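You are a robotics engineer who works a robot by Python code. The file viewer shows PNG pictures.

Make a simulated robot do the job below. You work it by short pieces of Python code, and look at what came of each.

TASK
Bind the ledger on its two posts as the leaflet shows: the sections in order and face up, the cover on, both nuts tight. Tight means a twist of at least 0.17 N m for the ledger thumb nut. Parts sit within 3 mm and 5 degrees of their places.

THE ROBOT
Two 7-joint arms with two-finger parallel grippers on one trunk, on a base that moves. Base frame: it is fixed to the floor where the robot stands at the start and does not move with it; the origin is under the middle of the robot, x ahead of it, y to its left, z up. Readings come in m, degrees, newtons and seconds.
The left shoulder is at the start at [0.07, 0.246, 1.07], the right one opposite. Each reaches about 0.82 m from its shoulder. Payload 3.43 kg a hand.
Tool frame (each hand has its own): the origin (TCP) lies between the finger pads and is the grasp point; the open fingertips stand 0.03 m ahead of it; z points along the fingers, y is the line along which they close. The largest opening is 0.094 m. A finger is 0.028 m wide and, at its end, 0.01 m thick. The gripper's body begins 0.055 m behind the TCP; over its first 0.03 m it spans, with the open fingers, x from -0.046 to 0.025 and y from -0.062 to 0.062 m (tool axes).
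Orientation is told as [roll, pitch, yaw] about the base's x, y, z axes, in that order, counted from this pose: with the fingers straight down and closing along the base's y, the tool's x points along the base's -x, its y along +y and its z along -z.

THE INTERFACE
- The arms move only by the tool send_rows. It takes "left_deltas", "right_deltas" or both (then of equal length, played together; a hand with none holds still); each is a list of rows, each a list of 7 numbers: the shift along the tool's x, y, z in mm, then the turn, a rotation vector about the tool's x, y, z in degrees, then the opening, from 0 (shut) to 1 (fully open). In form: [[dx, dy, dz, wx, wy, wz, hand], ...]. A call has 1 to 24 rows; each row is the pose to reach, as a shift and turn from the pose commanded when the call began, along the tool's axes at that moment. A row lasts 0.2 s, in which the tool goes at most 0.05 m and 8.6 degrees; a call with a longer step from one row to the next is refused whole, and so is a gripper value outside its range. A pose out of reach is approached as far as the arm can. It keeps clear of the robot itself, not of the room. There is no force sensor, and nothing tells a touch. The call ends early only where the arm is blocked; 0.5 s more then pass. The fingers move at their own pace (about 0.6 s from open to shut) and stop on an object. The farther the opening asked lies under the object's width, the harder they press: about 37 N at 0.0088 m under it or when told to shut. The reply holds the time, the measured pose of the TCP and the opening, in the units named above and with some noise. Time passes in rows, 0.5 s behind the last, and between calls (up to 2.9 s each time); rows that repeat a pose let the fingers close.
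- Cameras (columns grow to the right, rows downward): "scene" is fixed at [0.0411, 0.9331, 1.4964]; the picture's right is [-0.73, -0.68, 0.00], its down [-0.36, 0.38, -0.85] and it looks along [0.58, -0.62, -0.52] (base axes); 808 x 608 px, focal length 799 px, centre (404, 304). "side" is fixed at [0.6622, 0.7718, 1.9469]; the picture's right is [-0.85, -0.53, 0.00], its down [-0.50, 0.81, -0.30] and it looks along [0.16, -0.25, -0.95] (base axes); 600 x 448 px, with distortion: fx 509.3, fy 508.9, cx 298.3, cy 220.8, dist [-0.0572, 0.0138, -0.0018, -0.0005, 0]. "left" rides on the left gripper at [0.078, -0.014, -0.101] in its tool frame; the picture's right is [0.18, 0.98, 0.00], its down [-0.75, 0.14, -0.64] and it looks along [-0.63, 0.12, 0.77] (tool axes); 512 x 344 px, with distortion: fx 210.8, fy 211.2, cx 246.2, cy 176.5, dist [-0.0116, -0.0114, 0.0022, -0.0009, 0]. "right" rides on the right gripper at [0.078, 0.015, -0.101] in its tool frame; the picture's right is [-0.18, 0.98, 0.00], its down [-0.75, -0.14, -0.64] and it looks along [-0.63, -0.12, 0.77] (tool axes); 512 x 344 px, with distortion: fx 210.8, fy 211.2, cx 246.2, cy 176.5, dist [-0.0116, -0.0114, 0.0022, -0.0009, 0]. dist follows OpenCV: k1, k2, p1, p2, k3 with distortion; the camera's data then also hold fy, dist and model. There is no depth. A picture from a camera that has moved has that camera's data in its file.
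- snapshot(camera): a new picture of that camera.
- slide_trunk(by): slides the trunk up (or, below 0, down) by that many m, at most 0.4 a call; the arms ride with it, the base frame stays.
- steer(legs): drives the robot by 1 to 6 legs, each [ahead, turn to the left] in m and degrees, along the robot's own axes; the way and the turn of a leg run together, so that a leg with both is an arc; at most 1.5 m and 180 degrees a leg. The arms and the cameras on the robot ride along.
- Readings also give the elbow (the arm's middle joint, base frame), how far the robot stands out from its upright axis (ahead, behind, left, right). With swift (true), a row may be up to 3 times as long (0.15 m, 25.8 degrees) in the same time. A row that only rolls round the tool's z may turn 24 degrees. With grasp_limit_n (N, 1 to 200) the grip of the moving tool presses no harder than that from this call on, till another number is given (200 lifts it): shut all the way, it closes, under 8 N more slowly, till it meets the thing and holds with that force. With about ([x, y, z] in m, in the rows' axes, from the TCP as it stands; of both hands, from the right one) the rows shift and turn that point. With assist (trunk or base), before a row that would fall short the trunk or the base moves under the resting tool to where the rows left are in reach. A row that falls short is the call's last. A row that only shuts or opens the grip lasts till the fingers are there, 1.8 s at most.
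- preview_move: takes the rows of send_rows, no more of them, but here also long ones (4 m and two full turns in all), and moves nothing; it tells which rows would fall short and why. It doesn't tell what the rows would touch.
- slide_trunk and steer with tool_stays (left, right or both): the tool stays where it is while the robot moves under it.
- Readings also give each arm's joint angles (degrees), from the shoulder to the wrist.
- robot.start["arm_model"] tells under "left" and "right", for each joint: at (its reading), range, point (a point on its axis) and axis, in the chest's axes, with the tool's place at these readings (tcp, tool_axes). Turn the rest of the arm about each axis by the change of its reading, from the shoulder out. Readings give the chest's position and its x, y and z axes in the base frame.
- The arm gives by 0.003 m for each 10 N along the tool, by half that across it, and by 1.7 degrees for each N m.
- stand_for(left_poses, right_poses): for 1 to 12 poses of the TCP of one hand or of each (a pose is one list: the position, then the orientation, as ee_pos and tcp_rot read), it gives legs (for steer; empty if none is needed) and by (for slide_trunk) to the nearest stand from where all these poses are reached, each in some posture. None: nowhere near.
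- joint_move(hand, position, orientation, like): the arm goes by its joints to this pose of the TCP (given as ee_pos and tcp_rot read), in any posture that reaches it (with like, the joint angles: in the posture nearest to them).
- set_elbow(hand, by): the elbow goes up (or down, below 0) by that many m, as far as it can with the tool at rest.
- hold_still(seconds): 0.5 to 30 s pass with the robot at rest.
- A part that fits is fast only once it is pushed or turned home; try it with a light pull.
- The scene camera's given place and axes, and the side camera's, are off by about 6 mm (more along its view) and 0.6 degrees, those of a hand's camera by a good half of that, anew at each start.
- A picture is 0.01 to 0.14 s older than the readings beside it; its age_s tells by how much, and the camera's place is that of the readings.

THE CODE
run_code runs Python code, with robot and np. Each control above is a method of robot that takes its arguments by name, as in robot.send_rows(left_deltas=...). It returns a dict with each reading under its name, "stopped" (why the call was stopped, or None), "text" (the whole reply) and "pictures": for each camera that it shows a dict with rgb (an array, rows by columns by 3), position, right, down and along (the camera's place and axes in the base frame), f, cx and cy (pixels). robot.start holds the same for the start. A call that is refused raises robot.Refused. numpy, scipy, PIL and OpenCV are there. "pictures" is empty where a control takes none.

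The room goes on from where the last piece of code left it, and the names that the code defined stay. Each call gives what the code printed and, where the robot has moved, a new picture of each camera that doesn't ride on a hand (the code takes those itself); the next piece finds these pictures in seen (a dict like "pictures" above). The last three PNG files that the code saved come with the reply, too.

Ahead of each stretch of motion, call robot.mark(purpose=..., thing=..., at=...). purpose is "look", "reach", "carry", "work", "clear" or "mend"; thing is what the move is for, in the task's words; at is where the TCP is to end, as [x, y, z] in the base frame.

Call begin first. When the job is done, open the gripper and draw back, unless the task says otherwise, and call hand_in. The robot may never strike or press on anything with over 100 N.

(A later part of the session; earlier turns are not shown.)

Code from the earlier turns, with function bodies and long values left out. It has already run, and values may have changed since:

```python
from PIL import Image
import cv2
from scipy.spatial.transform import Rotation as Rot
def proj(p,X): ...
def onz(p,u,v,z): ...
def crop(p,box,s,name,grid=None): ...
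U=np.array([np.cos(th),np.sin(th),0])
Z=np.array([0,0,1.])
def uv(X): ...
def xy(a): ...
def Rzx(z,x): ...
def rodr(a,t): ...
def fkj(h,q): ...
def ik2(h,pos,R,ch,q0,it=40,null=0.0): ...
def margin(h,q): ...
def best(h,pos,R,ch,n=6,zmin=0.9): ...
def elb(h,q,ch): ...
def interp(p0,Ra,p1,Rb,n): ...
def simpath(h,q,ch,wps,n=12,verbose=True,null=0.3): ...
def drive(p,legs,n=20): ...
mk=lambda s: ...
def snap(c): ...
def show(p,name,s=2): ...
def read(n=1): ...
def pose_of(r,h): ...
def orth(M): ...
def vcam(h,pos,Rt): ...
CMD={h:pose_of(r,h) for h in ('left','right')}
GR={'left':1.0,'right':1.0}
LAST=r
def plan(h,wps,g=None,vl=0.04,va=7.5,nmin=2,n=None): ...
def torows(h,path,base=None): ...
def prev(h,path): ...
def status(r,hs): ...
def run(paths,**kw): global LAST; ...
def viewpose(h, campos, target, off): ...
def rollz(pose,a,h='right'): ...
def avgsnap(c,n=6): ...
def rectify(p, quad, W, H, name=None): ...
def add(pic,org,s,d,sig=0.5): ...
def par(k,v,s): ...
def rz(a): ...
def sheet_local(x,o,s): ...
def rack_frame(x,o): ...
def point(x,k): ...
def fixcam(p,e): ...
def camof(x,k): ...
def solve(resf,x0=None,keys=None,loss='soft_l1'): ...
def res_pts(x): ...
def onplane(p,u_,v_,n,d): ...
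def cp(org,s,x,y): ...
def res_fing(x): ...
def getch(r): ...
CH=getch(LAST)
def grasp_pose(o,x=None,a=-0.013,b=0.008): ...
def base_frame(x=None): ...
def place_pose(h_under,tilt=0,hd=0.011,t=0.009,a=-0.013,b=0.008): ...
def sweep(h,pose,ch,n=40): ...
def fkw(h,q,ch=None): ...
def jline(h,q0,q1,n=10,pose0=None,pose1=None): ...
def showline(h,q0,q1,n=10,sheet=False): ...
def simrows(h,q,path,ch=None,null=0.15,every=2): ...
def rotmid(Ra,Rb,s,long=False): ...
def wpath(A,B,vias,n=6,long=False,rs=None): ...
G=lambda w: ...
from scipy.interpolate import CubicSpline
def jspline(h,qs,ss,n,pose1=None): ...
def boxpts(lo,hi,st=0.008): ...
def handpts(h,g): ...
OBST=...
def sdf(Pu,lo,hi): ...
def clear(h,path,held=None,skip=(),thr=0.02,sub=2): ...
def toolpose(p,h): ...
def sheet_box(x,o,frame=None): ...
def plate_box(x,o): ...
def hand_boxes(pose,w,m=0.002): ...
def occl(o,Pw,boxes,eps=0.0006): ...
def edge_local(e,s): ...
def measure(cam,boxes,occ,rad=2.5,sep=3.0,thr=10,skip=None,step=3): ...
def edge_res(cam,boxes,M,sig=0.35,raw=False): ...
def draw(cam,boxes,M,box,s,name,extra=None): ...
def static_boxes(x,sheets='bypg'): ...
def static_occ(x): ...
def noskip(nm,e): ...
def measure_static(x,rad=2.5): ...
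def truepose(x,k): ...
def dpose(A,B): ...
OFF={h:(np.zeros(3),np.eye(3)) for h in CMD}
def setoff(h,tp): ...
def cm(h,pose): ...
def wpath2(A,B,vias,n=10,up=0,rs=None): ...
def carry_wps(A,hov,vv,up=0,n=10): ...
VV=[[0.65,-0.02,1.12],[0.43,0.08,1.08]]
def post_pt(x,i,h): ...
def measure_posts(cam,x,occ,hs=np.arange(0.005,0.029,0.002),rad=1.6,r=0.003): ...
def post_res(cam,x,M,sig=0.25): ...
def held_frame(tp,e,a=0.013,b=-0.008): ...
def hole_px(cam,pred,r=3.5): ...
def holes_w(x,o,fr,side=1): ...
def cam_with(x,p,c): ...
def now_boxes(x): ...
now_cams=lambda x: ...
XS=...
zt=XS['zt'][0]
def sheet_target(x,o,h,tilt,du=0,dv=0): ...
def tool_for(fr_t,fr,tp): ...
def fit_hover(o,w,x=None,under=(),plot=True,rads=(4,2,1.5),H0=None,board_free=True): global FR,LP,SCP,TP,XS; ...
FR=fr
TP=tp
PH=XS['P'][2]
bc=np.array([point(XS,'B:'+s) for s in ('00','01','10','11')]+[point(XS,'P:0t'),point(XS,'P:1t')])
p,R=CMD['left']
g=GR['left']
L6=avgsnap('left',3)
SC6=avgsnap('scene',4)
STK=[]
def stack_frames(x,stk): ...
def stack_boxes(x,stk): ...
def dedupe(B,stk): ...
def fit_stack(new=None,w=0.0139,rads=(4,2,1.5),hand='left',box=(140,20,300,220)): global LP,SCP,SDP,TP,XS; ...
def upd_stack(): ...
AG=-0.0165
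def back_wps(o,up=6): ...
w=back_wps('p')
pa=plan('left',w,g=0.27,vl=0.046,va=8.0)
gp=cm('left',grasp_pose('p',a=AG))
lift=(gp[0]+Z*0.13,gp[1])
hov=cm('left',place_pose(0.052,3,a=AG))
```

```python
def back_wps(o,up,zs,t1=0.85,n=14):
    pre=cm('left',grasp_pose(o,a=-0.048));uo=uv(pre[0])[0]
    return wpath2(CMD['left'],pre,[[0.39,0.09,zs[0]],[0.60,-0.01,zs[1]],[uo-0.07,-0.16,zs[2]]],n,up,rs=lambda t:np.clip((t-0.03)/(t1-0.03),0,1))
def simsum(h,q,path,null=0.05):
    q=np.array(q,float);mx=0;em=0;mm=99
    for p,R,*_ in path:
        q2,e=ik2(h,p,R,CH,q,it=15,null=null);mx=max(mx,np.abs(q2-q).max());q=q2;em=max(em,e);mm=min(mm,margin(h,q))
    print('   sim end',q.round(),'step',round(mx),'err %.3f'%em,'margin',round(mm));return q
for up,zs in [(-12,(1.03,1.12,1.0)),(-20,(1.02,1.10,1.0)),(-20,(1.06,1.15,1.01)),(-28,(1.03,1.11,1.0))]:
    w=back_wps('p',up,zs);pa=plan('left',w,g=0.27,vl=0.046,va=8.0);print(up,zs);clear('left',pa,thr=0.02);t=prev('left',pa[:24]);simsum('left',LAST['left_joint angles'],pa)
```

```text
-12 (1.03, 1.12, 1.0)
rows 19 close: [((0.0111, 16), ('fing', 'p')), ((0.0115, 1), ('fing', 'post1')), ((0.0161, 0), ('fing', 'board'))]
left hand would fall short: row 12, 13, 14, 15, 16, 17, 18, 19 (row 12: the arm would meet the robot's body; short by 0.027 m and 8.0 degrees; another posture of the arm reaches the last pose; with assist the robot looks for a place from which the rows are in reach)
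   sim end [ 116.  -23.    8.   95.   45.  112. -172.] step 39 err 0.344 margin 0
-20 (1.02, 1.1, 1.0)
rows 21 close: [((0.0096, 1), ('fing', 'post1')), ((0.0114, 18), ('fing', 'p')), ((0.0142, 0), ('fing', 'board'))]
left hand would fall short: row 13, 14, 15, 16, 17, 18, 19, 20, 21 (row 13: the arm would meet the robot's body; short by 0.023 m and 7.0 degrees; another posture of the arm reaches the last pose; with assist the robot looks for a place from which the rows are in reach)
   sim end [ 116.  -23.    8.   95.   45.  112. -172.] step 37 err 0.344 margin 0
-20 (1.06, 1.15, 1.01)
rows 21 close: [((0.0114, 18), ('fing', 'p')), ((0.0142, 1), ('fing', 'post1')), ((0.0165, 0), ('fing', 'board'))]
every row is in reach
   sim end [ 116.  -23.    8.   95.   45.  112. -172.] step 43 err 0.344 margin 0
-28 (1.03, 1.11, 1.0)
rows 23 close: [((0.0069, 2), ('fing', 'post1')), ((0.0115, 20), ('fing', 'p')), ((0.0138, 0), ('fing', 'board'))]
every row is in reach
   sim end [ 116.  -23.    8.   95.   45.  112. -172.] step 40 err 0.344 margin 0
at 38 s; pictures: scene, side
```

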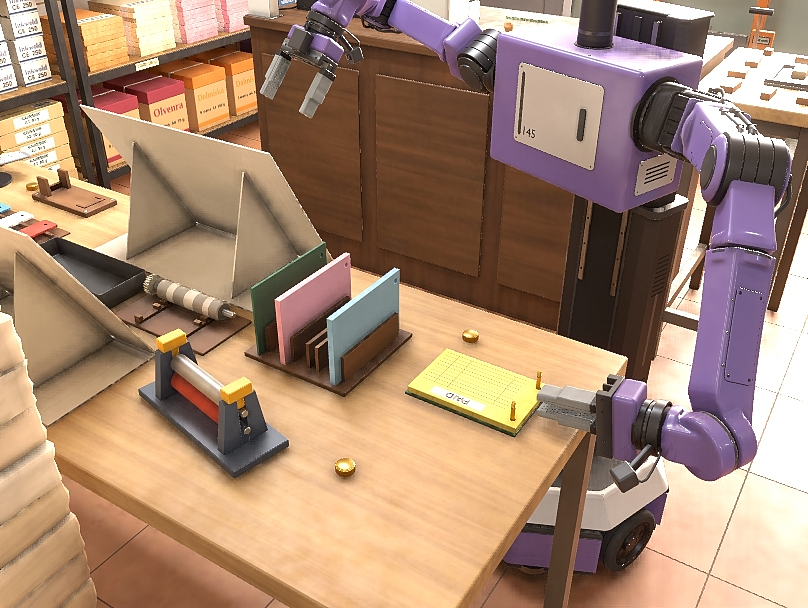

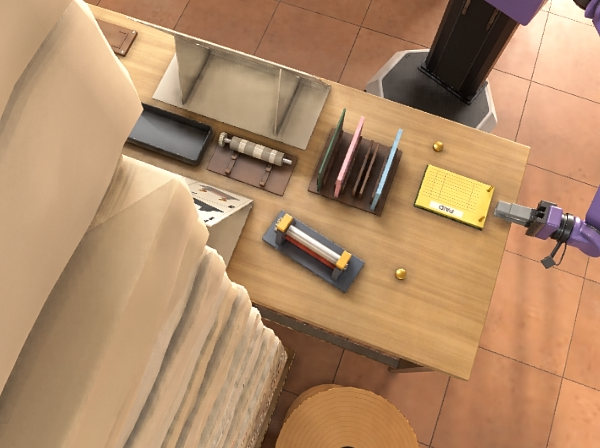

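```python
def back_path(o,qm=(148,34,12,108,-135,0,-47),n=16,g=0.27):
    q0=np.array(LAST['left_joint angles']);pre=cm('left',grasp_pose(o,a=-0.048));uo=uv(pre[0])[0]
    qe,e=ik2('left',*pre,CH,[110,-12,37,98,-97,-128,15])
    q1,e1=ik2('left',CMD['left'][0]+xy([0.025,0.01,0.085]),rotmid(CMD['left'][1],pre[1],0.1),CH,q0+[18,0,0,12,5,-22,8])
    q3,e3=ik2('left',pre[0]+xy([-0.055,0.005,0.105]),rotmid(CMD['left'][1],pre[1],0.9),CH,qe+[25,14,5,16,-8,25,-12])
    c=CubicSpline([0,0.17,0.5,0.83,1],np.array([q0,q1,qm,q3,qe]),bc_type='natural')
    ss=np.linspace(0,1,n+1)[1:];out=[fkw('left',c(s))[:2] for s in ss]
    p0,R0_=fkw('left',q0)[:2];d0=CMD['left'][0]-p0;r0=Rot.from_matrix(CMD['left'][1]@R0_.T).as_rotvec()
    out=[(p+d0*(1-s),Rot.from_rotvec(r0*(1-s)).as_matrix()@R) for s,(p,R) in zip(ss,out)];out[-1]=pre
    return out,plan('left',out,g=g,vl=0.046,va=8.0)
for qm in [(148,34,12,108,-135,0,-47),(152,28,8,108,-135,0,-47),(143,42,20,108,-140,0,-45)]:
    w,pa=back_path('p',qm);print(qm,uv(w[7][0]),uv(w[7][1][:,2]));clear('left',pa,thr=0.025);t=prev('left',pa[:24]);simsum('left',LAST['left_joint angles'],pa)
```

```text
(148, 34, 12, 108, -135, 0, -47) [0.667  0.1507 0.9536] [ 0.5562  0.5563 -0.6174]
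rows 18 close: [((0.0176, 16), ('fing', 'p')), ((0.0195, 0), ('fing', 'board')), ((0.0233, 0), ('fing', 'post1')), ((0.024, 17), ('body', 'table'))]
left hand would fall short: row 12, 13, 14, 15, 16, 17, 18 (row 12: the arm would meet the robot's body; short by 0.031 m and 8.0 degrees; another posture of the arm reaches the last pose; with assist the robot looks for a place from which the rows are in reach)
   sim end [ 116.  -23.    8.   95.   46.  111. -172.] step 38 err 0.344 margin 0
(152, 28, 8, 108, -135, 0, -47) [0.6563 0.1584 0.9722] [ 0.4929  0.6012 -0.629 ]
rows 19 close: [((0.0174, 17), ('fing', 'p')), ((0.0193, 0), ('fing', 'board')), ((0.0238, 0), ('fing', 'post1')), ((0.024, 18), ('body', 'table'))]
left hand would fall short: row 13, 14, 15, 16, 17, 18, 19 (row 13: the arm would meet the robot's body; short by 0.035 m and 8.0 degrees; another posture of the arm reaches the last pose; with assist the robot looks for a place from which the rows are in reach)
   sim end [ 116.  -23.    8.   95.   46.  111. -172.] step 39 err 0.344 margin 0
(143, 42, 20, 108, -140, 0, -45) [0.6921 0.1414 0.9564] [ 0.6598  0.5136 -0.5485]
rows 18 close: [((0.0176, 16), ('fing', 'p')), ((0.0193, 0), ('fing', 'board')), ((0.023, 0), ('fing', 'post1')), ((0.024, 17), ('body', 'table'))]
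left hand would fall short: row 12, 13, 14, 15, 16, 17, 18 (row 12: the arm would meet the robot's body; short by 0.023 m and 8.0 degrees; another posture of the arm reaches the last pose; with assist the robot looks for a place from which the rows are in reach)
   sim end [ 116.  -23.    8.   95.   46.  111. -172.] step 34 err 0.344 margin 0
at 38 s; pictures: scene, side
```

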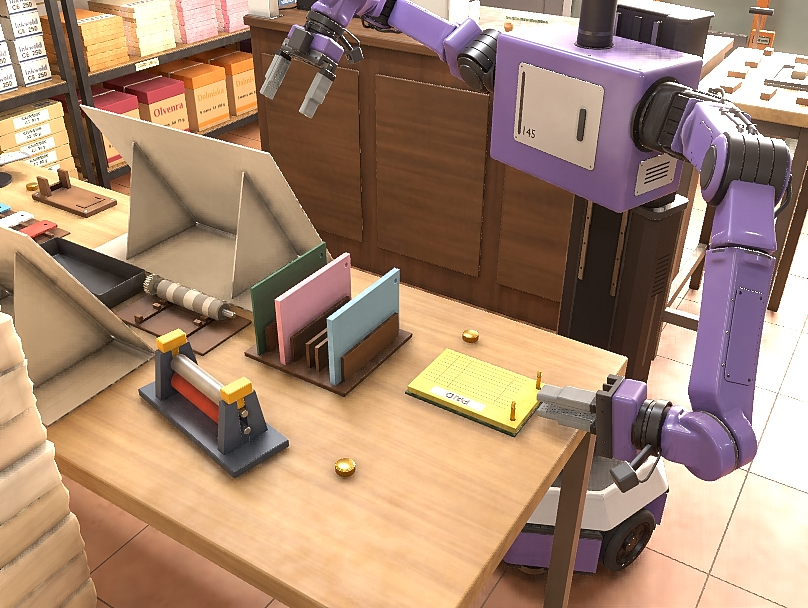

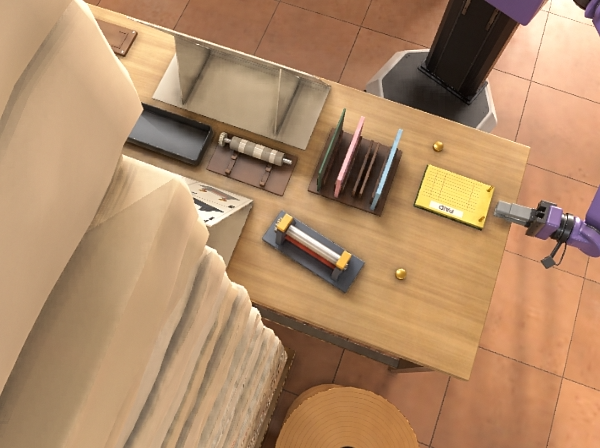

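```python
def back_wps(o,up,zs,t0=0.06,t1=0.85,n=16):
    pre=cm('left',grasp_pose(o,a=-0.048));uo=uv(pre[0])[0]
    return wpath2(CMD['left'],pre,[[0.375,0.095,zs[0]],[0.60,-0.01,zs[1]],[uo-0.07,-0.168,zs[2]]],n,up,rs=lambda t:np.clip((t-t0)/(t1-t0),0,1))
for up,zs in [(-18,(1.06,1.15,1.01)),(-24,(1.06,1.15,1.01)),(-30,(1.06,1.15,1.01)),(-36,(1.06,1.15,1.01)),(-24,(1.05,1.12,1.0)),(-30,(1.05,1.12,1.0))]:
    w=back_wps('p',up,zs);pa=plan('left',w,g=0.27,vl=0.047,va=8.2);print(up,zs);clear('left',pa,thr=0.02);t=prev('left',pa[:24])
```

```text
-18 (1.06, 1.15, 1.01)
rows 20 close: [((0.0152, 17), ('fing', 'p'))]
every row is in reach
-24 (1.06, 1.15, 1.01)
rows 21 close: [((0.0151, 18), ('fing', 'p'))]
left hand would fall short: row 13, 14, 15, 16, 17, 18, 19, 20, 21 (row 13: joint 1, 7 at its end (1 is at the shoulder); short by 0.006 m and 2.0 degrees; another posture of the arm reaches the last pose; with assist the robot looks for a place from which the rows are in reach)
-30 (1.06, 1.15, 1.01)
rows 22 close: [((0.0151, 19), ('fing', 'p'))]
left hand would fall short: row 17 (row 17: the arm would meet the robot's body; short by 0.004 m and 4.0 degrees; another posture of the arm reaches the last pose; with assist the robot looks for a place from which the rows are in reach)
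-36 (1.06, 1.15, 1.01)
rows 23 close: [((0.0152, 20), ('fing', 'p'))]
left hand would fall short: row 14, 16 (row 14: joint 1 at its end (1 is at the shoulder); short by 0.012 m and 3.0 degrees; another posture of the arm reaches the last pose; with assist the robot looks for a place from which the rows are in reach)
-24 (1.05, 1.12, 1.0)
rows 21 close: [((0.015, 18), ('fing', 'p'))]
left hand would fall short: row 13, 14, 15, 16, 17, 18, 19, 20, 21 (row 13: the arm would meet the robot's body; short by 0.009 m and 3.0 degrees; another posture of the arm reaches the last pose; with assist the robot looks for a place from which the rows are in reach)
-30 (1.05, 1.12, 1.0)
rows 21 close: [((0.0156, 18), ('fing', 'p'))]
every row is in reach
at 38 s; pictures: scene, side
```

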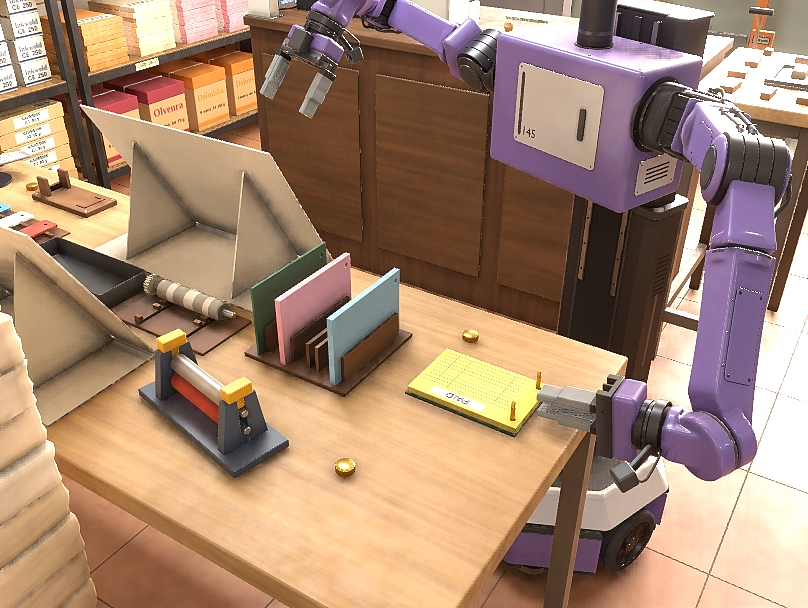

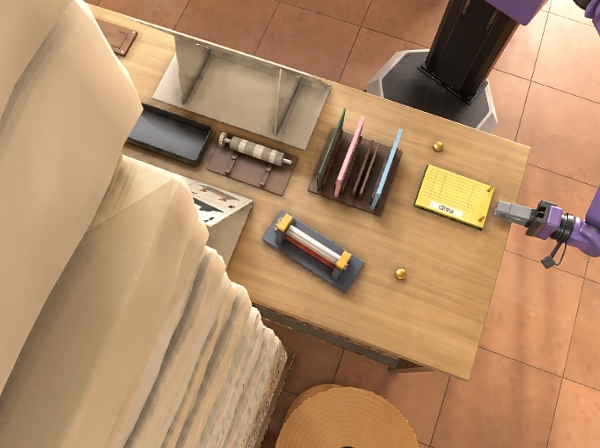

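```python
def back_wps(o,up,vv,t0=0.05,t1=0.85,n=16):
    pre=cm('left',grasp_pose(o,a=-0.048));uo=uv(pre[0])[0]
    vv=[list(v) for v in vv];vv[-1][0]+=uo
    return wpath2(CMD['left'],pre,vv,n,up,rs=lambda t:np.clip((t-t0)/(t1-t0),0,1))
VA=[[0.385,0.12,1.03],[0.62,0.08,1.11],[-0.04,-0.14,1.02]]
VB=[[0.385,0.12,1.02],[0.62,0.05,1.09],[-0.04,-0.15,1.01]]
for vv in (VA,VB):
  for up in (-14,-20,-26,-32):
    w=back_wps('p',up,vv);pa=plan('left',w,g=0.27,vl=0.047,va=8.2);print(up,vv[1]);clear('left',pa,thr=0.025);t=robot.preview_move(left_deltas=torows('left',pa[:24]));print('   ',t['text'][:130]);simsum('left',LAST['left_joint angles'],pa,null=0.0)
```

```text
-14 [0.62, 0.08, 1.11]
rows 19 close: [((0.0087, 16), ('fing', 'p')), ((0.0186, 0), ('fing', 'board')), ((0.0186, 1), ('fing', 'post1')), ((0.024, 18), ('body', 'table'))]
    left hand would fall short: row 12, 13, 14, 15, 16, 17, 18, 19 (row 12: the arm would meet the robot's body; short by 0.035 m and 
   sim end [ 115.  -23.    8.   95.   46.  112. -172.] step 44 err 0.345 margin 0
-20 [0.62, 0.08, 1.11]
rows 20 close: [((0.0078, 17), ('fing', 'p')), ((0.0178, 1), ('fing', 'post1')), ((0.0187, 0), ('fing', 'board')), ((0.024, 19), ('body', 'table'))]
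    every row is in reach
   sim end [ 115.  -23.    8.   95.   46.  112. -172.] step 45 err 0.345 margin 0
-26 [0.62, 0.08, 1.11]
rows 21 close: [((0.0075, 18), ('fing', 'p')), ((0.017, 1), ('fing', 'post1')), ((0.0188, 0), ('fing', 'board')), ((0.024, 20), ('body', 'table'))]
    every row is in reach
   sim end [ 115.  -23.    8.   95.   46.  112. -172.] step 47 err 0.345 margin 0
-32 [0.62, 0.08, 1.11]
rows 22 close: [((0.0074, 19), ('fing', 'p')), ((0.0164, 1), ('fing', 'post1')), ((0.0189, 0), ('fing', 'board')), ((0.0219, 12), ('fing', 'b')), ((0.024, 21), ('body', 'table'))]
    left hand would fall short: row 13, 14, 15, 16, 17, 18, 19, 20, 21, 22 (row 13: the arm would meet the robot's body; short by 0.03
   sim end [ 113.  -23.   34.   93.  -91. -119.   10.] step 19 err 0.012 margin 0
-14 [0.62, 0.05, 1.09]
rows 19 close: [((0.01, 16), ('fing', 'p')), ((0.0159, 1), ('fing', 'post1')), ((0.0182, 0), ('fing', 'board')), ((0.024, 18), ('body', 'table'))]
    left hand would fall short: row 12, 13, 14, 15, 16, 17, 18, 19 (row 12: the arm would meet the robot's body; short by 0.033 m and 
   sim end [ 115.  -23.    8.   95.   46.  112. -172.] step 43 err 0.345 margin 0
-20 [0.62, 0.05, 1.09]
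rows 20 close: [((0.0092, 17), ('fing', 'p')), ((0.0151, 1), ('fing', 'post1')), ((0.0182, 0), ('fing', 'board')), ((0.024, 19), ('body', 'table'))]
    left hand would fall short: row 12, 13, 14, 15, 16, 17, 18, 19, 20 (row 12: the arm would meet the robot's body; short by 0.028 m 
   sim end [ 115.  -23.    8.   95.   46.  112. -172.] step 45 err 0.345 margin 0
-26 [0.62, 0.05, 1.09]
rows 21 close: [((0.009, 18), ('fing', 'p')), ((0.0143, 1), ('fing', 'post1')), ((0.0183, 0), ('fing', 'board')), ((0.0184, 11), ('fing', 'b')), ((0.024, 20), ('body', 'table'))]
    left hand would fall short: row 12, 13, 14, 15, 16, 17, 18, 19, 20, 21 (row 12: the arm would meet the robot's body; short by 0.00
   sim end [ 115.  -23.    8.   95.   46.  112. -172.] step 41 err 0.345 margin 0
-32 [0.62, 0.05, 1.09]
rows 21 close: [((0.0072, 11), ('fing', 'b')), ((0.0109, 18), ('fing', 'p')), ((0.0134, 1), ('fing', 'post1')), ((0.0187, 0), ('fing', 'board')), ((0.024, 20), ('body', 'table'))]
    every row is in reach
   sim end [ 115.  -23.    8.   95.   46.  112. -172.] step 43 err 0.345 margin 0
at 38 s; pictures: scene, side
```

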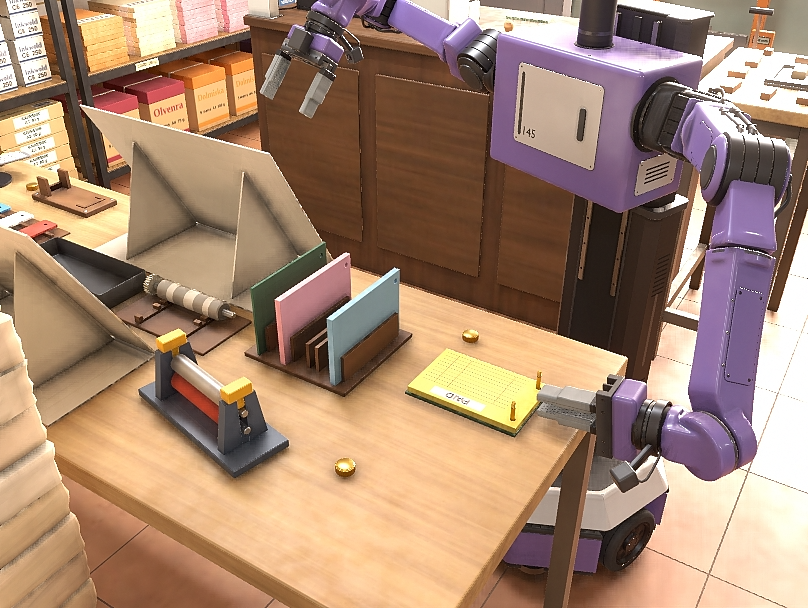

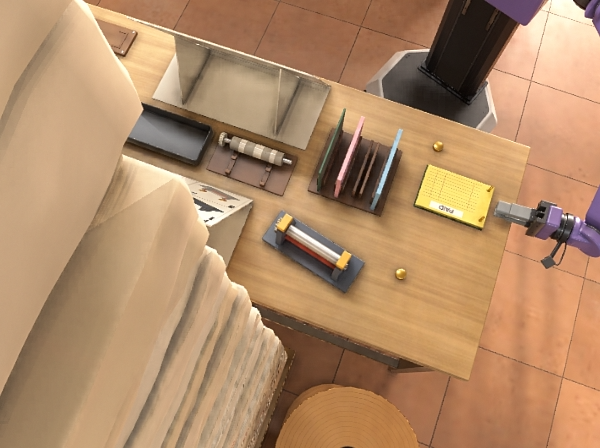

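```python
def minclear(h,path,held=None,skip=(),sub=2):
    m=9;pp=[(CMD[h][0],CMD[h][1],GR[h])]+list(path)
    for A,B in zip(pp[:-1],pp[1:]):
        H=np.vstack(list(handpts(h,B[2]).values())+([held] if held is not None else []))
        for p,R in interp(A[0],A[1],B[0],B[1],sub):
            Pu=uv(H@R.T+p);m=min([m]+[sdf(Pu,*OBST[k]).min() for k in OBST if k not in skip])
    return m
def find_back(o,g=0.27):
    for vv in ([[0.38,0.12,1.035],[0.62,0.08,1.11],[-0.04,-0.158,1.02]],[[0.375,0.095,1.06],[0.60,-0.01,1.15],[-0.07,-0.168,1.01]],[[0.38,0.11,1.05],[0.61,0.04,1.13],[-0.05,-0.162,1.015]]):
        for up in (-23,-20,-26,-18,-29,-16):
            w=back_wps(o,up,vv);pa=plan('left',w,g=g,vl=0.047,va=8.2)
            t=robot.preview_move(left_deltas=torows('left',pa[:24]))
            if 'every row' in t['text'] and len(pa)<=24:
                m=minclear('left',pa);print(up,vv,len(pa),round(m,4))
                if m>0.012: return pa
pa=find_back('p')
if pa:
    robot.mark(purpose="reach",thing="pink section",at=[float(a) for a in grasp_pose('p',a=AG)[0]])
    run({'left':pa});L7=avgsnap('left',4);show(L7,'a.png',2)
```

```text
-23 [[0.38, 0.12, 1.035], [0.62, 0.08, 1.11], [-0.04, -0.158, 1.02]] 21 0.0144
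left uv [0.8626 0.0014 0.8654] err mm [-2.3 -1.3 -2.9] rot err [ 0.15 -0.19  0.24] w 0.0256 q [104.5, -12.8, 42.6, 93.6, -97.0, -131.5, 10.0] elbow [ 0.65 -0.13  1.12]
t 43.4 stopped None chest [ 0.6854 -0.5123  1.0691] ["left joints allow a turn about the tool's z of: [180.0, -210.0]"]
at 43 s; pictures: scene, side, a.png
```

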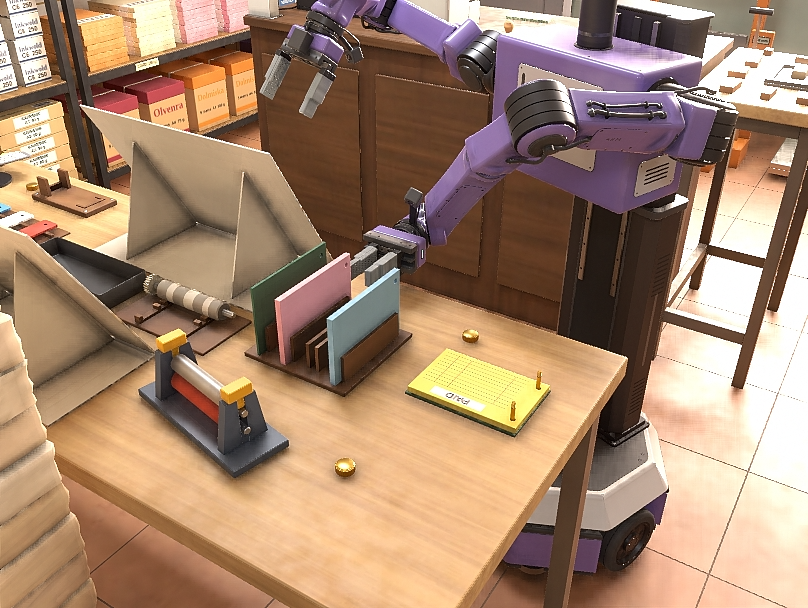

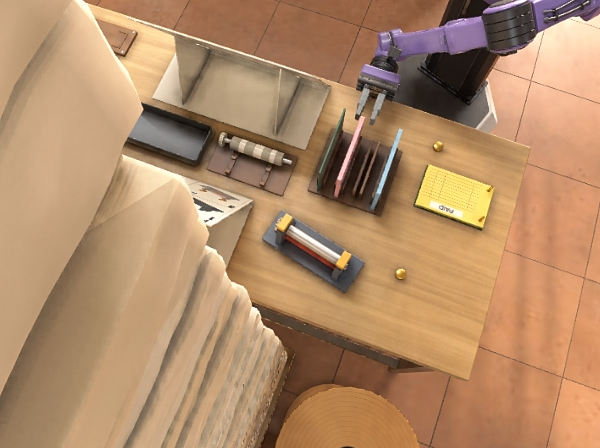

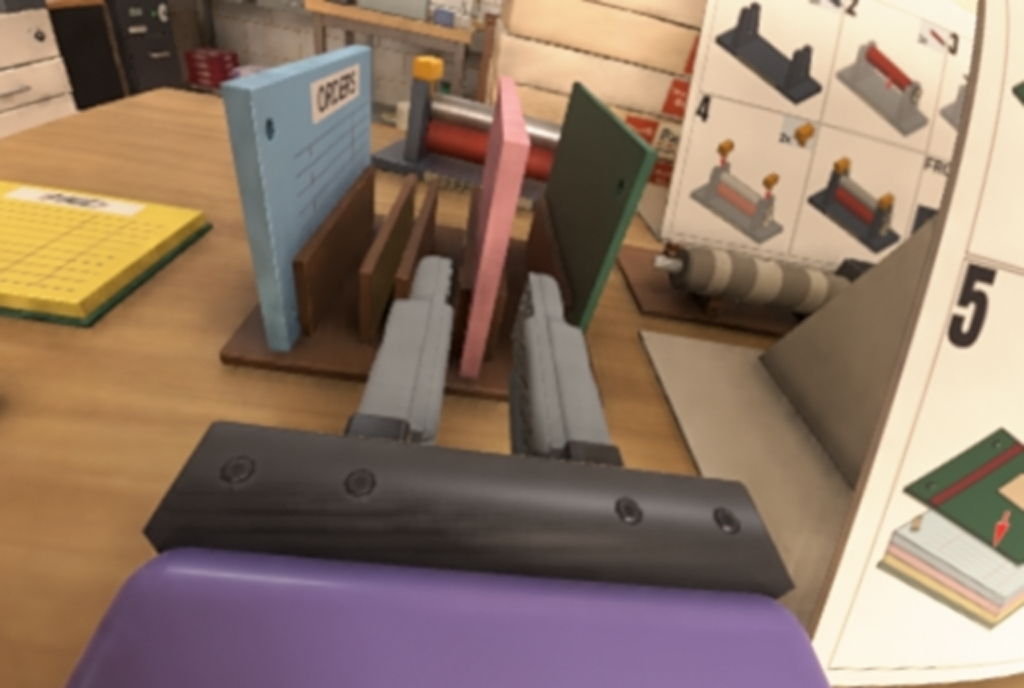

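```python
def fit_rack(sheets,w,pic=None):
    global TP
    x=dict(XS);p=pic or avgsnap('left',4);par('pic_h',np.zeros(6),[.001]*3+[.0015]*3);x['pic_h']=np.zeros(6)
    B=static_boxes(x,sheets);B.pop('B');cam=lambda x:fixcam(p,x['cam_left']+x['pic_h'])
    for it,rad in enumerate((4,2,1.5)):
        tp=toolpose(fixcam(p,x['pic_h']),'left');M=measure(cam(x),B,static_occ(x)+hand_boxes(tp,w,0.003),rad=rad)
        x,SD=solve(lambda x:edge_res(cam(x),B,M,0.35 if it else 1.5),x,keys=['pic_h'],loss='linear')
    TP=toolpose(fixcam(p,x['pic_h']),'left');d=edge_res(cam(x),B,M,raw=True)
    print('pic',x['pic_h'],len(d),np.median(np.abs(d)).round(2),'true-cmd',dpose(TP,CMD['left']));draw(cam(x),B,M,(90,10,400,230),3,'a.png');return cam(x)
c7=fit_rack('bpg',0.0256,L7)
nL=xy([0,-0.87,0.492]);dL=nL@xy([1.0,-0.066,zt])
print([uv(onplane(c7,a/2-.5,b/2-.5,nL,dL)) for a,b in [(810,640),(880,390),(940,200),(975,20)]],uv(onz(c7,320,165.5,zt)),uv(onz(c7,348,236,zt)))
print(dpose(grasp_pose('p',a=AG),TP))
```

```text
pic [ 0.0019 -0.0006 -0.0015  0.001   0.0021  0.0002] 369 0.18 true-cmd (array([-1.01, -1.55, -2.14]), array([ 0.1 , -0.21,  0.13]))
[array([ 0.9808, -0.056 ,  0.8163]), array([ 0.9747, -0.0156,  0.8877]), array([0.9755, 0.0104, 0.9336]), array([0.9746, 0.0339, 0.9751])] [0.9802 0.1295 0.7986] [0.9785 0.0181 0.7986]
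(array([ 2.09, 35.05,  1.14]), array([-0.05,  0.03, -0.03]))
at 43 s; pictures: a.png
```

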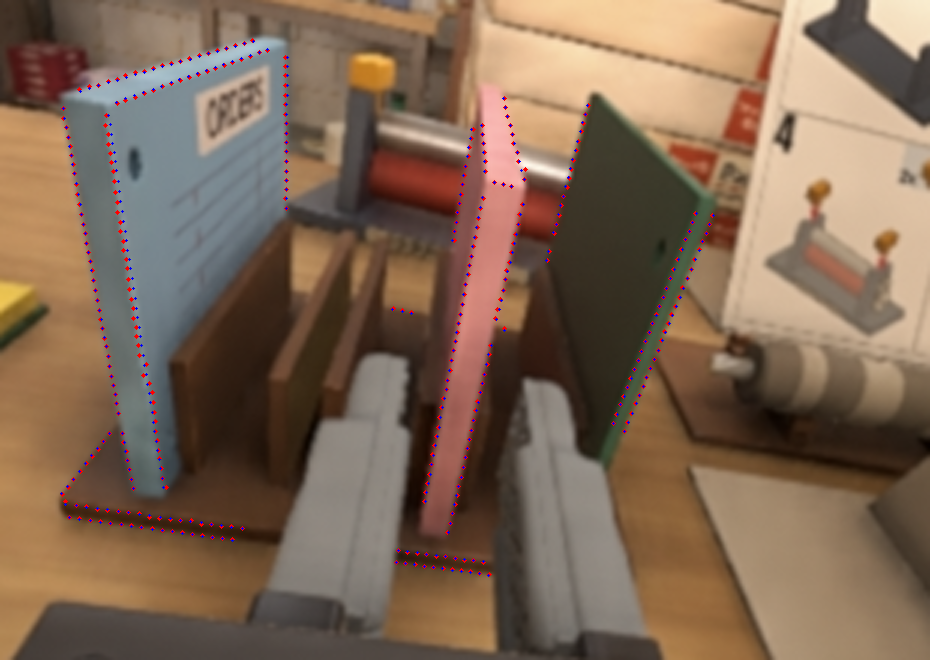

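```python
OFFP=(xy([-0.0007,0.0012,-0.0036]),Rot.from_rotvec(xy(np.radians([0.2,0.15,0.23]))).as_matrix())
def grip_sheet(o,name,ag):
    setoff('left',TP);gp=grasp_pose(o,a=ag);g_=cm('left',gp)
    pa=plan('left',[(g_[0]-g_[1][:,2]*0.015,g_[1]),g_],n=4);pa+=[(g_[0],g_[1],0.0)]
    robot.mark(purpose="reach",thing=name,at=[float(a) for a in gp[0]])
    run({'left':pa});return LAST['left_gripper_width']
def carry_sheet(o,name,ag,hh,tilt,dz=0.125,held=None):
    OFF['left']=OFFP;L_,W_,t_,hd=XS['dimG' if o=='g' else 'dimS']
    hov=cm('left',place_pose(hh,tilt,hd=hd,t=t_,a=ag))
    p,R=CMD['left'];lift=(p+Z*dz,R)
    held=boxpts([-0.008-W_/2,-t_/2,-ag],[-0.008+W_/2,t_/2,L_-ag],0.01)
    for vv,up in [(VV,3),([[0.65,-0.02,1.13],[0.43,0.08,1.09]],0),([[0.66,-0.03,1.10],[0.44,0.07,1.06]],8)]:
        pa=plan('left',[(p+Z*0.05,R),lift]+carry_wps(lift,hov,vv,up),vl=0.044,va=7.8)
        t=robot.preview_move(left_deltas=torows('left',pa[:24]));clear('left',pa,held,skip=(o,'div','rack'),thr=0.025);print(t['text'][:150])
        if 'every row' in t['text'] and len(pa)<=24:
            robot.mark(purpose="carry",thing=name,at=[float(a) for a in hov[0]-Z*0.02])
            return run({'left':pa})
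w=grip_sheet('p','pink section',AG)
if 0.007<w<0.0095:
    carry_sheet('p','pink section',AG,PH+0.012,4)
```

```text
left uv [0.8658 0.0364 0.8707] err mm [-1.2 -1.3  1.3] rot err [ 0.19 -0.16  0.07] w 0.0087 q [104.1, -11.0, 41.4, 89.2, -104.2, -123.1, 2.5] elbow [ 0.64 -0.13  1.11]
t 45.0 stopped None chest [ 0.685  -0.5125  1.0695] ["left joints allow a turn about the tool's z of: [170.0, -210.0]"]
rows 20 close: [((0.0156, 19), ('held', 'post1')), ((0.0158, 19), ('held', 'post0')), ((0.0187, 0), ('held', 'table')), ((0.019, 19), ('fing', 'post1')), ((0.0241, 19), ('body', 'table'))]
every row is in reach
left uv [0.5019 0.118  0.8652] err mm [ 1.5 -0.2  2.6] rot err [0.1  0.05 0.11] w 0.0086 q [114.1, 47.0, -1.6, 71.1, -156.4, 108.8, -86.2] elbow [ 0.34 -0.11  1.12]
t 49.6 stopped None chest [ 0.6841 -0.5123  1.0677] ["left joints allow a turn about the tool's z of: [90.0, -300.0]"]
at 50 s; pictures: scene, side
```

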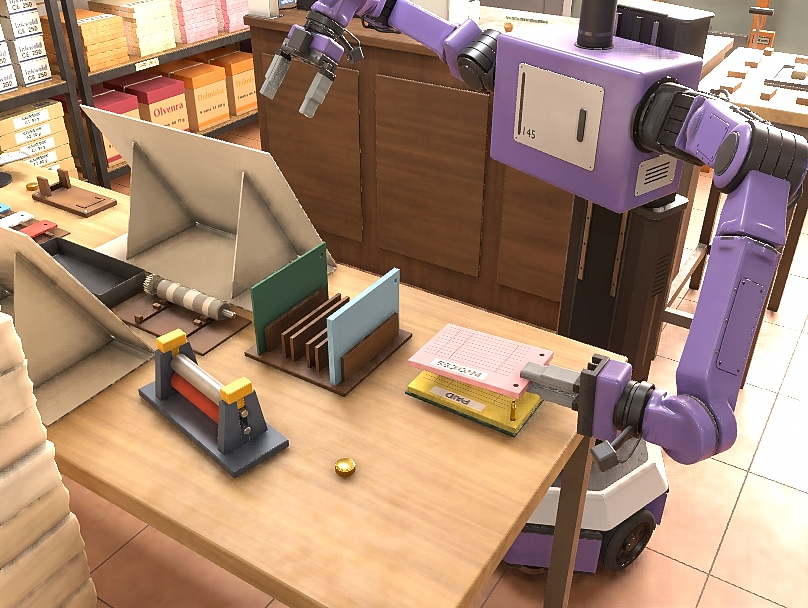

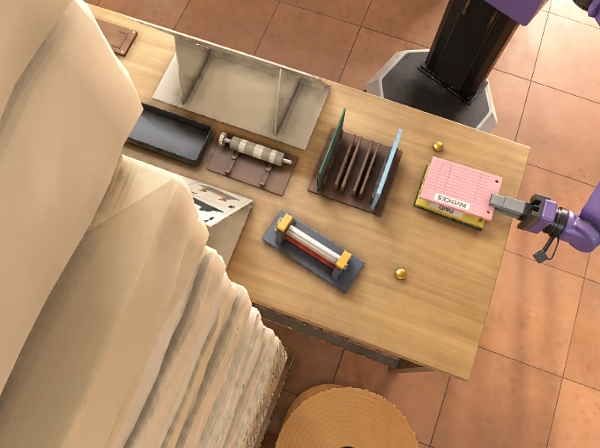

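```python
def fit_hover(o,w,H0=None,rads=(4,2,1.5),board_free=False,holes=True):
    global XS,FR,TP,LP,SCP
    x=dict(XS)
    LP=avgsnap('left',4);SCP=avgsnap('scene',3);SDP=avgsnap('side',3)
    par('pic_h',np.zeros(6),[.0012]*3+[.0015]*3);x['pic_h']=np.zeros(6)
    par('dB',np.zeros(3),[.002,.002,.01] if board_free else [1e-4,1e-4,5e-4]);x['dB']=np.zeros(3);B0=x['B'].copy()
    if H0 is not None: x['H']=np.array(H0,float);par('H',H0,[.003,.003,.0005,.01,.02,.02])
    def st(x):
        x=dict(x);b=B0.copy();b[:3]+=x['dB'];x['B']=b
        tp=toolpose(fixcam(LP,x['pic_h']),'left');fr=held_frame(tp,x['H'])
        B=stack_boxes(x,STK);B['H']=sheet_box(x,o,fr)
        return x,tp,fr,B,{'sc':cam_with(x,SCP,'scene'),'sd':cam_with(x,SDP,'side'),'L':fixcam(LP,x['cam_left']+x['pic_h'])}
    for it,rad in enumerate(rads):
        xx,tp,fr,B,C_=st(x);hb=hand_boxes(tp,w,0.002);so=static_occ(xx)
        MN={k:measure(c,B,so+hb,rad=rad if k=='L' else min(rad,2.5),sep=(3.0 if k=='L' else 2.2) if o!='g' else (3.0 if k=='L' else 1.8)) for k,c in C_.items()}
        HO={k:np.array([hole_px(C_[k],q,3.5 if k=='sc' else 2.2) for q in proj(C_[k],holes_w(xx,o,fr))]) for k in ('sc','sd')} if (holes and (fr[0][2]-base_frame(xx)[0][2])>0.043) else {}
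        def res(x):
            xx,tp,fr,B,C_=st(x);s=0.35 if it else 1.5
            return np.concatenate([edge_res(C_[k],B,MN[k],s) for k in MN]+[((proj(C_[k],holes_w(xx,o,fr))-HO[k])/(0.25 if it else 1)).ravel() for k in HO])
        x,SD=solve(res,x,keys=['H','pic_h','dB'],loss='linear')
    xx,tp,fr,B,C_=st(x);XS=xx;FR=fr;TP=tp
    tops=np.array([point(xx,'P:%dt'%i) for i in (0,1)]);hb_=holes_w(xx,o,fr,-1)
    print('H',x['H'],'pic',x['pic_h'],'board moved',x['dB'])
    print('med res',{k:(len(d:=edge_res(C_[k],B,MN[k],raw=True)),round(float(np.median(np.abs(d))),2) if len(d) else 0) for k in MN},'holes',{k:(proj(C_[k],holes_w(xx,o,fr))-HO[k]).round(2).tolist() for k in HO})
    Rl=base_frame(xx)[1].T@fr[1]
    print('hole(under)-posttop mm',(uv(hb_-tops)*1000).round(2).tolist(),'roll,pitch,yaw',np.degrees(Rot.from_matrix(Rl).as_rotvec()).round(2),'true-cmd',dpose(tp,CMD['left']))
    print('body corner uv',uv(tp[0]+tp[1]@[0,-.047,-.057]),'finger tip low',uv(tp[0]+tp[1]@[0,-w/2-.0105,.028]))
    draw(C_['L'],B,MN['L'],(140,20,300,220),5,'a.png',np.vstack([tops,hb_]));draw(C_['sc'],B,MN['sc'],(395,315,590,450),6,'b.png',holes_w(xx,o,fr))
    return C_
def settle(t=0.8,hs=('left',)):
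    global LAST
    LAST=robot.hold_still(seconds=t);status(LAST,hs)
settle()
C_=fit_hover('p',0.0086,[0.0035,0,0.0004,0.004,0.015,0.0])
```

```text
left uv [0.5022 0.1181 0.8649] err mm [ 1.9 -0.1  2.3] rot err [0.1  0.05 0.11] w 0.0086 q [114.2, 46.9, -1.7, 71.1, -156.4, 108.7, -86.1] elbow [ 0.34 -0.11  1.12]
t 50.4 stopped None chest [ 0.6841 -0.512   1.0677] []
H [ 0.0024 -0.0019  0.0007  0.0059  0.0132 -0.0013] pic [ 0.0002 -0.001  -0.0001 -0.0004  0.0006 -0.0003] board moved [-0.     -0.0001 -0.    ]
med res {'sc': (185, 0.15), 'sd': (30, 0.09), 'L': (261, 0.25)} holes {'sc': [[0.25, -0.04], [-0.02, -0.24]], 'sd': [[-0.08, 0.18], [-0.13, 0.28]]}
hole(under)-posttop mm [[-0.13, -1.94, 16.52], [0.08, -1.94, 16.65]] roll,pitch,yaw [ 0.1   4.77 -0.15] true-cmd (array([0.73, 1.19, 0.31]), array([-0.04,  0.16,  0.18]))
body corner uv [0.4409 0.1188 0.82  ] finger tip low [0.528  0.1195 0.8462]
at 50 s; pictures: scene, side, a.png, b.png
```

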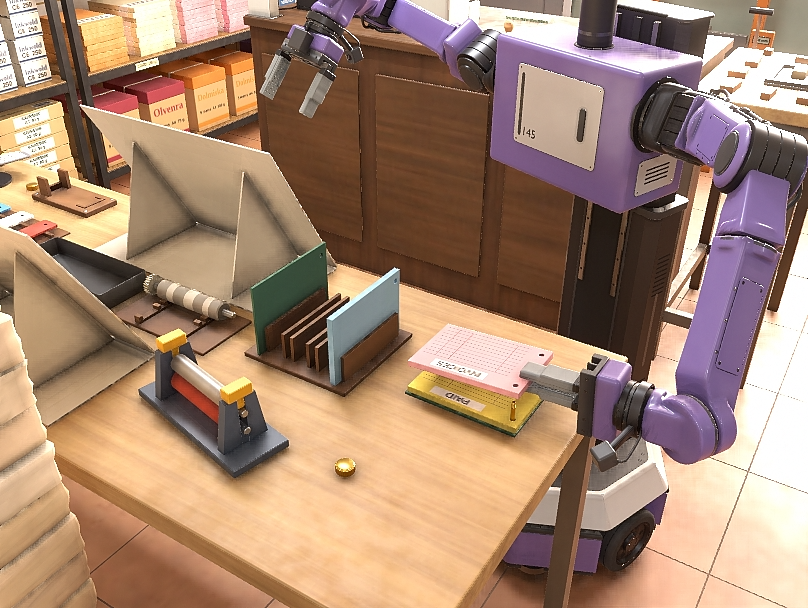

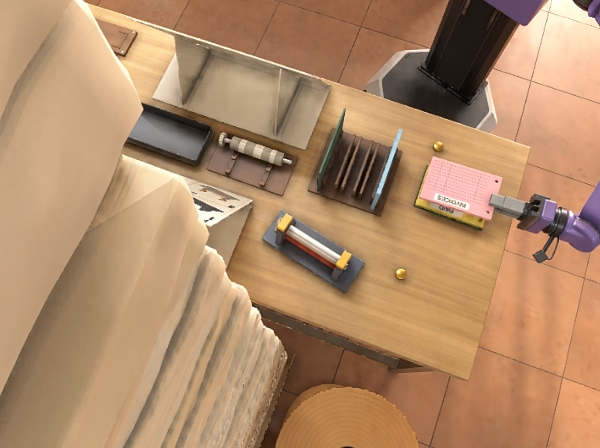

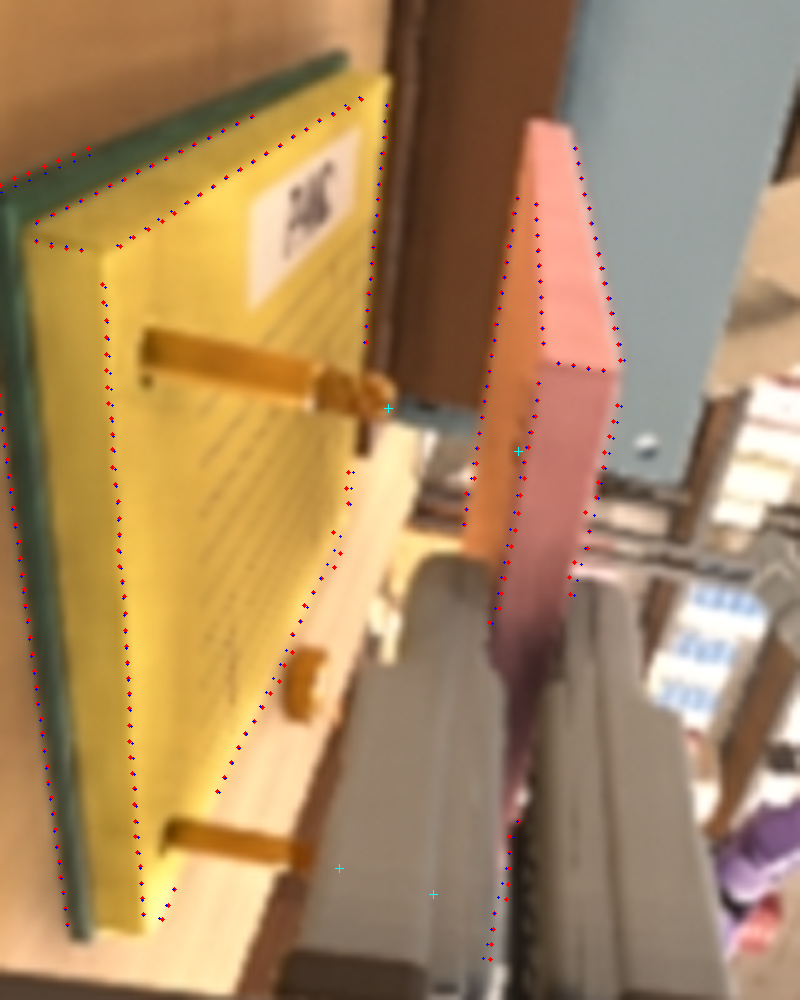

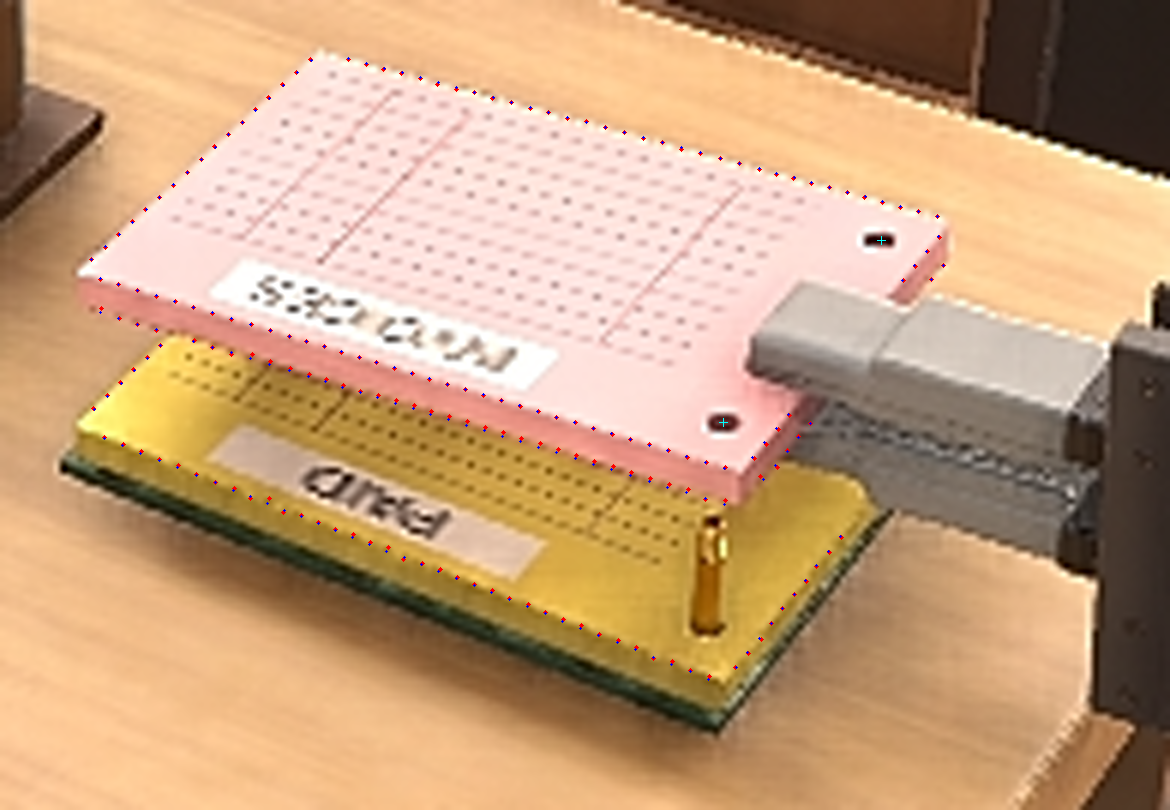

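```python
def post_overlay(cam,box,s,name):
    im=crop(cam,box,s,name).copy();f=lambda q:(int(round((q[0]-box[0]+.5)*s)),int(round((q[1]-box[1]+.5)*s)));o=np.array(cam['position'])
    for i in (0,1):
        Pw=post_pt(XS,i,np.arange(0.009*len(STK),XS['P'][2]+1e-4,0.003));sd_=np.cross(Z,Pw[0]-o);sd_/=np.linalg.norm(sd_)
        for sg in (-1,1):
            for q in proj(cam,Pw+sd_*sg*0.003): cv2.circle(im,f(q),2,(0,0,255),-1)
        cv2.drawMarker(im,f(proj(cam,point(XS,'P:%dt'%i))[0]),(0,255,255),cv2.MARKER_CROSS,11,1)
    return im
a=post_overlay(C_['L'],(160,75,235,115),14,'a.png');b=post_overlay(C_['L'],(160,170,235,210),14,'a.png');Image.fromarray(np.vstack([a,b])).save('a.png')
SCr=cam_with(XS,seen['scene'],'scene')
Image.fromarray(post_overlay(C_['sc'],(495,380,545,435),16,'b.png')).save('b.png')
```

```text
at 50 s; pictures: a.png, b.png
```

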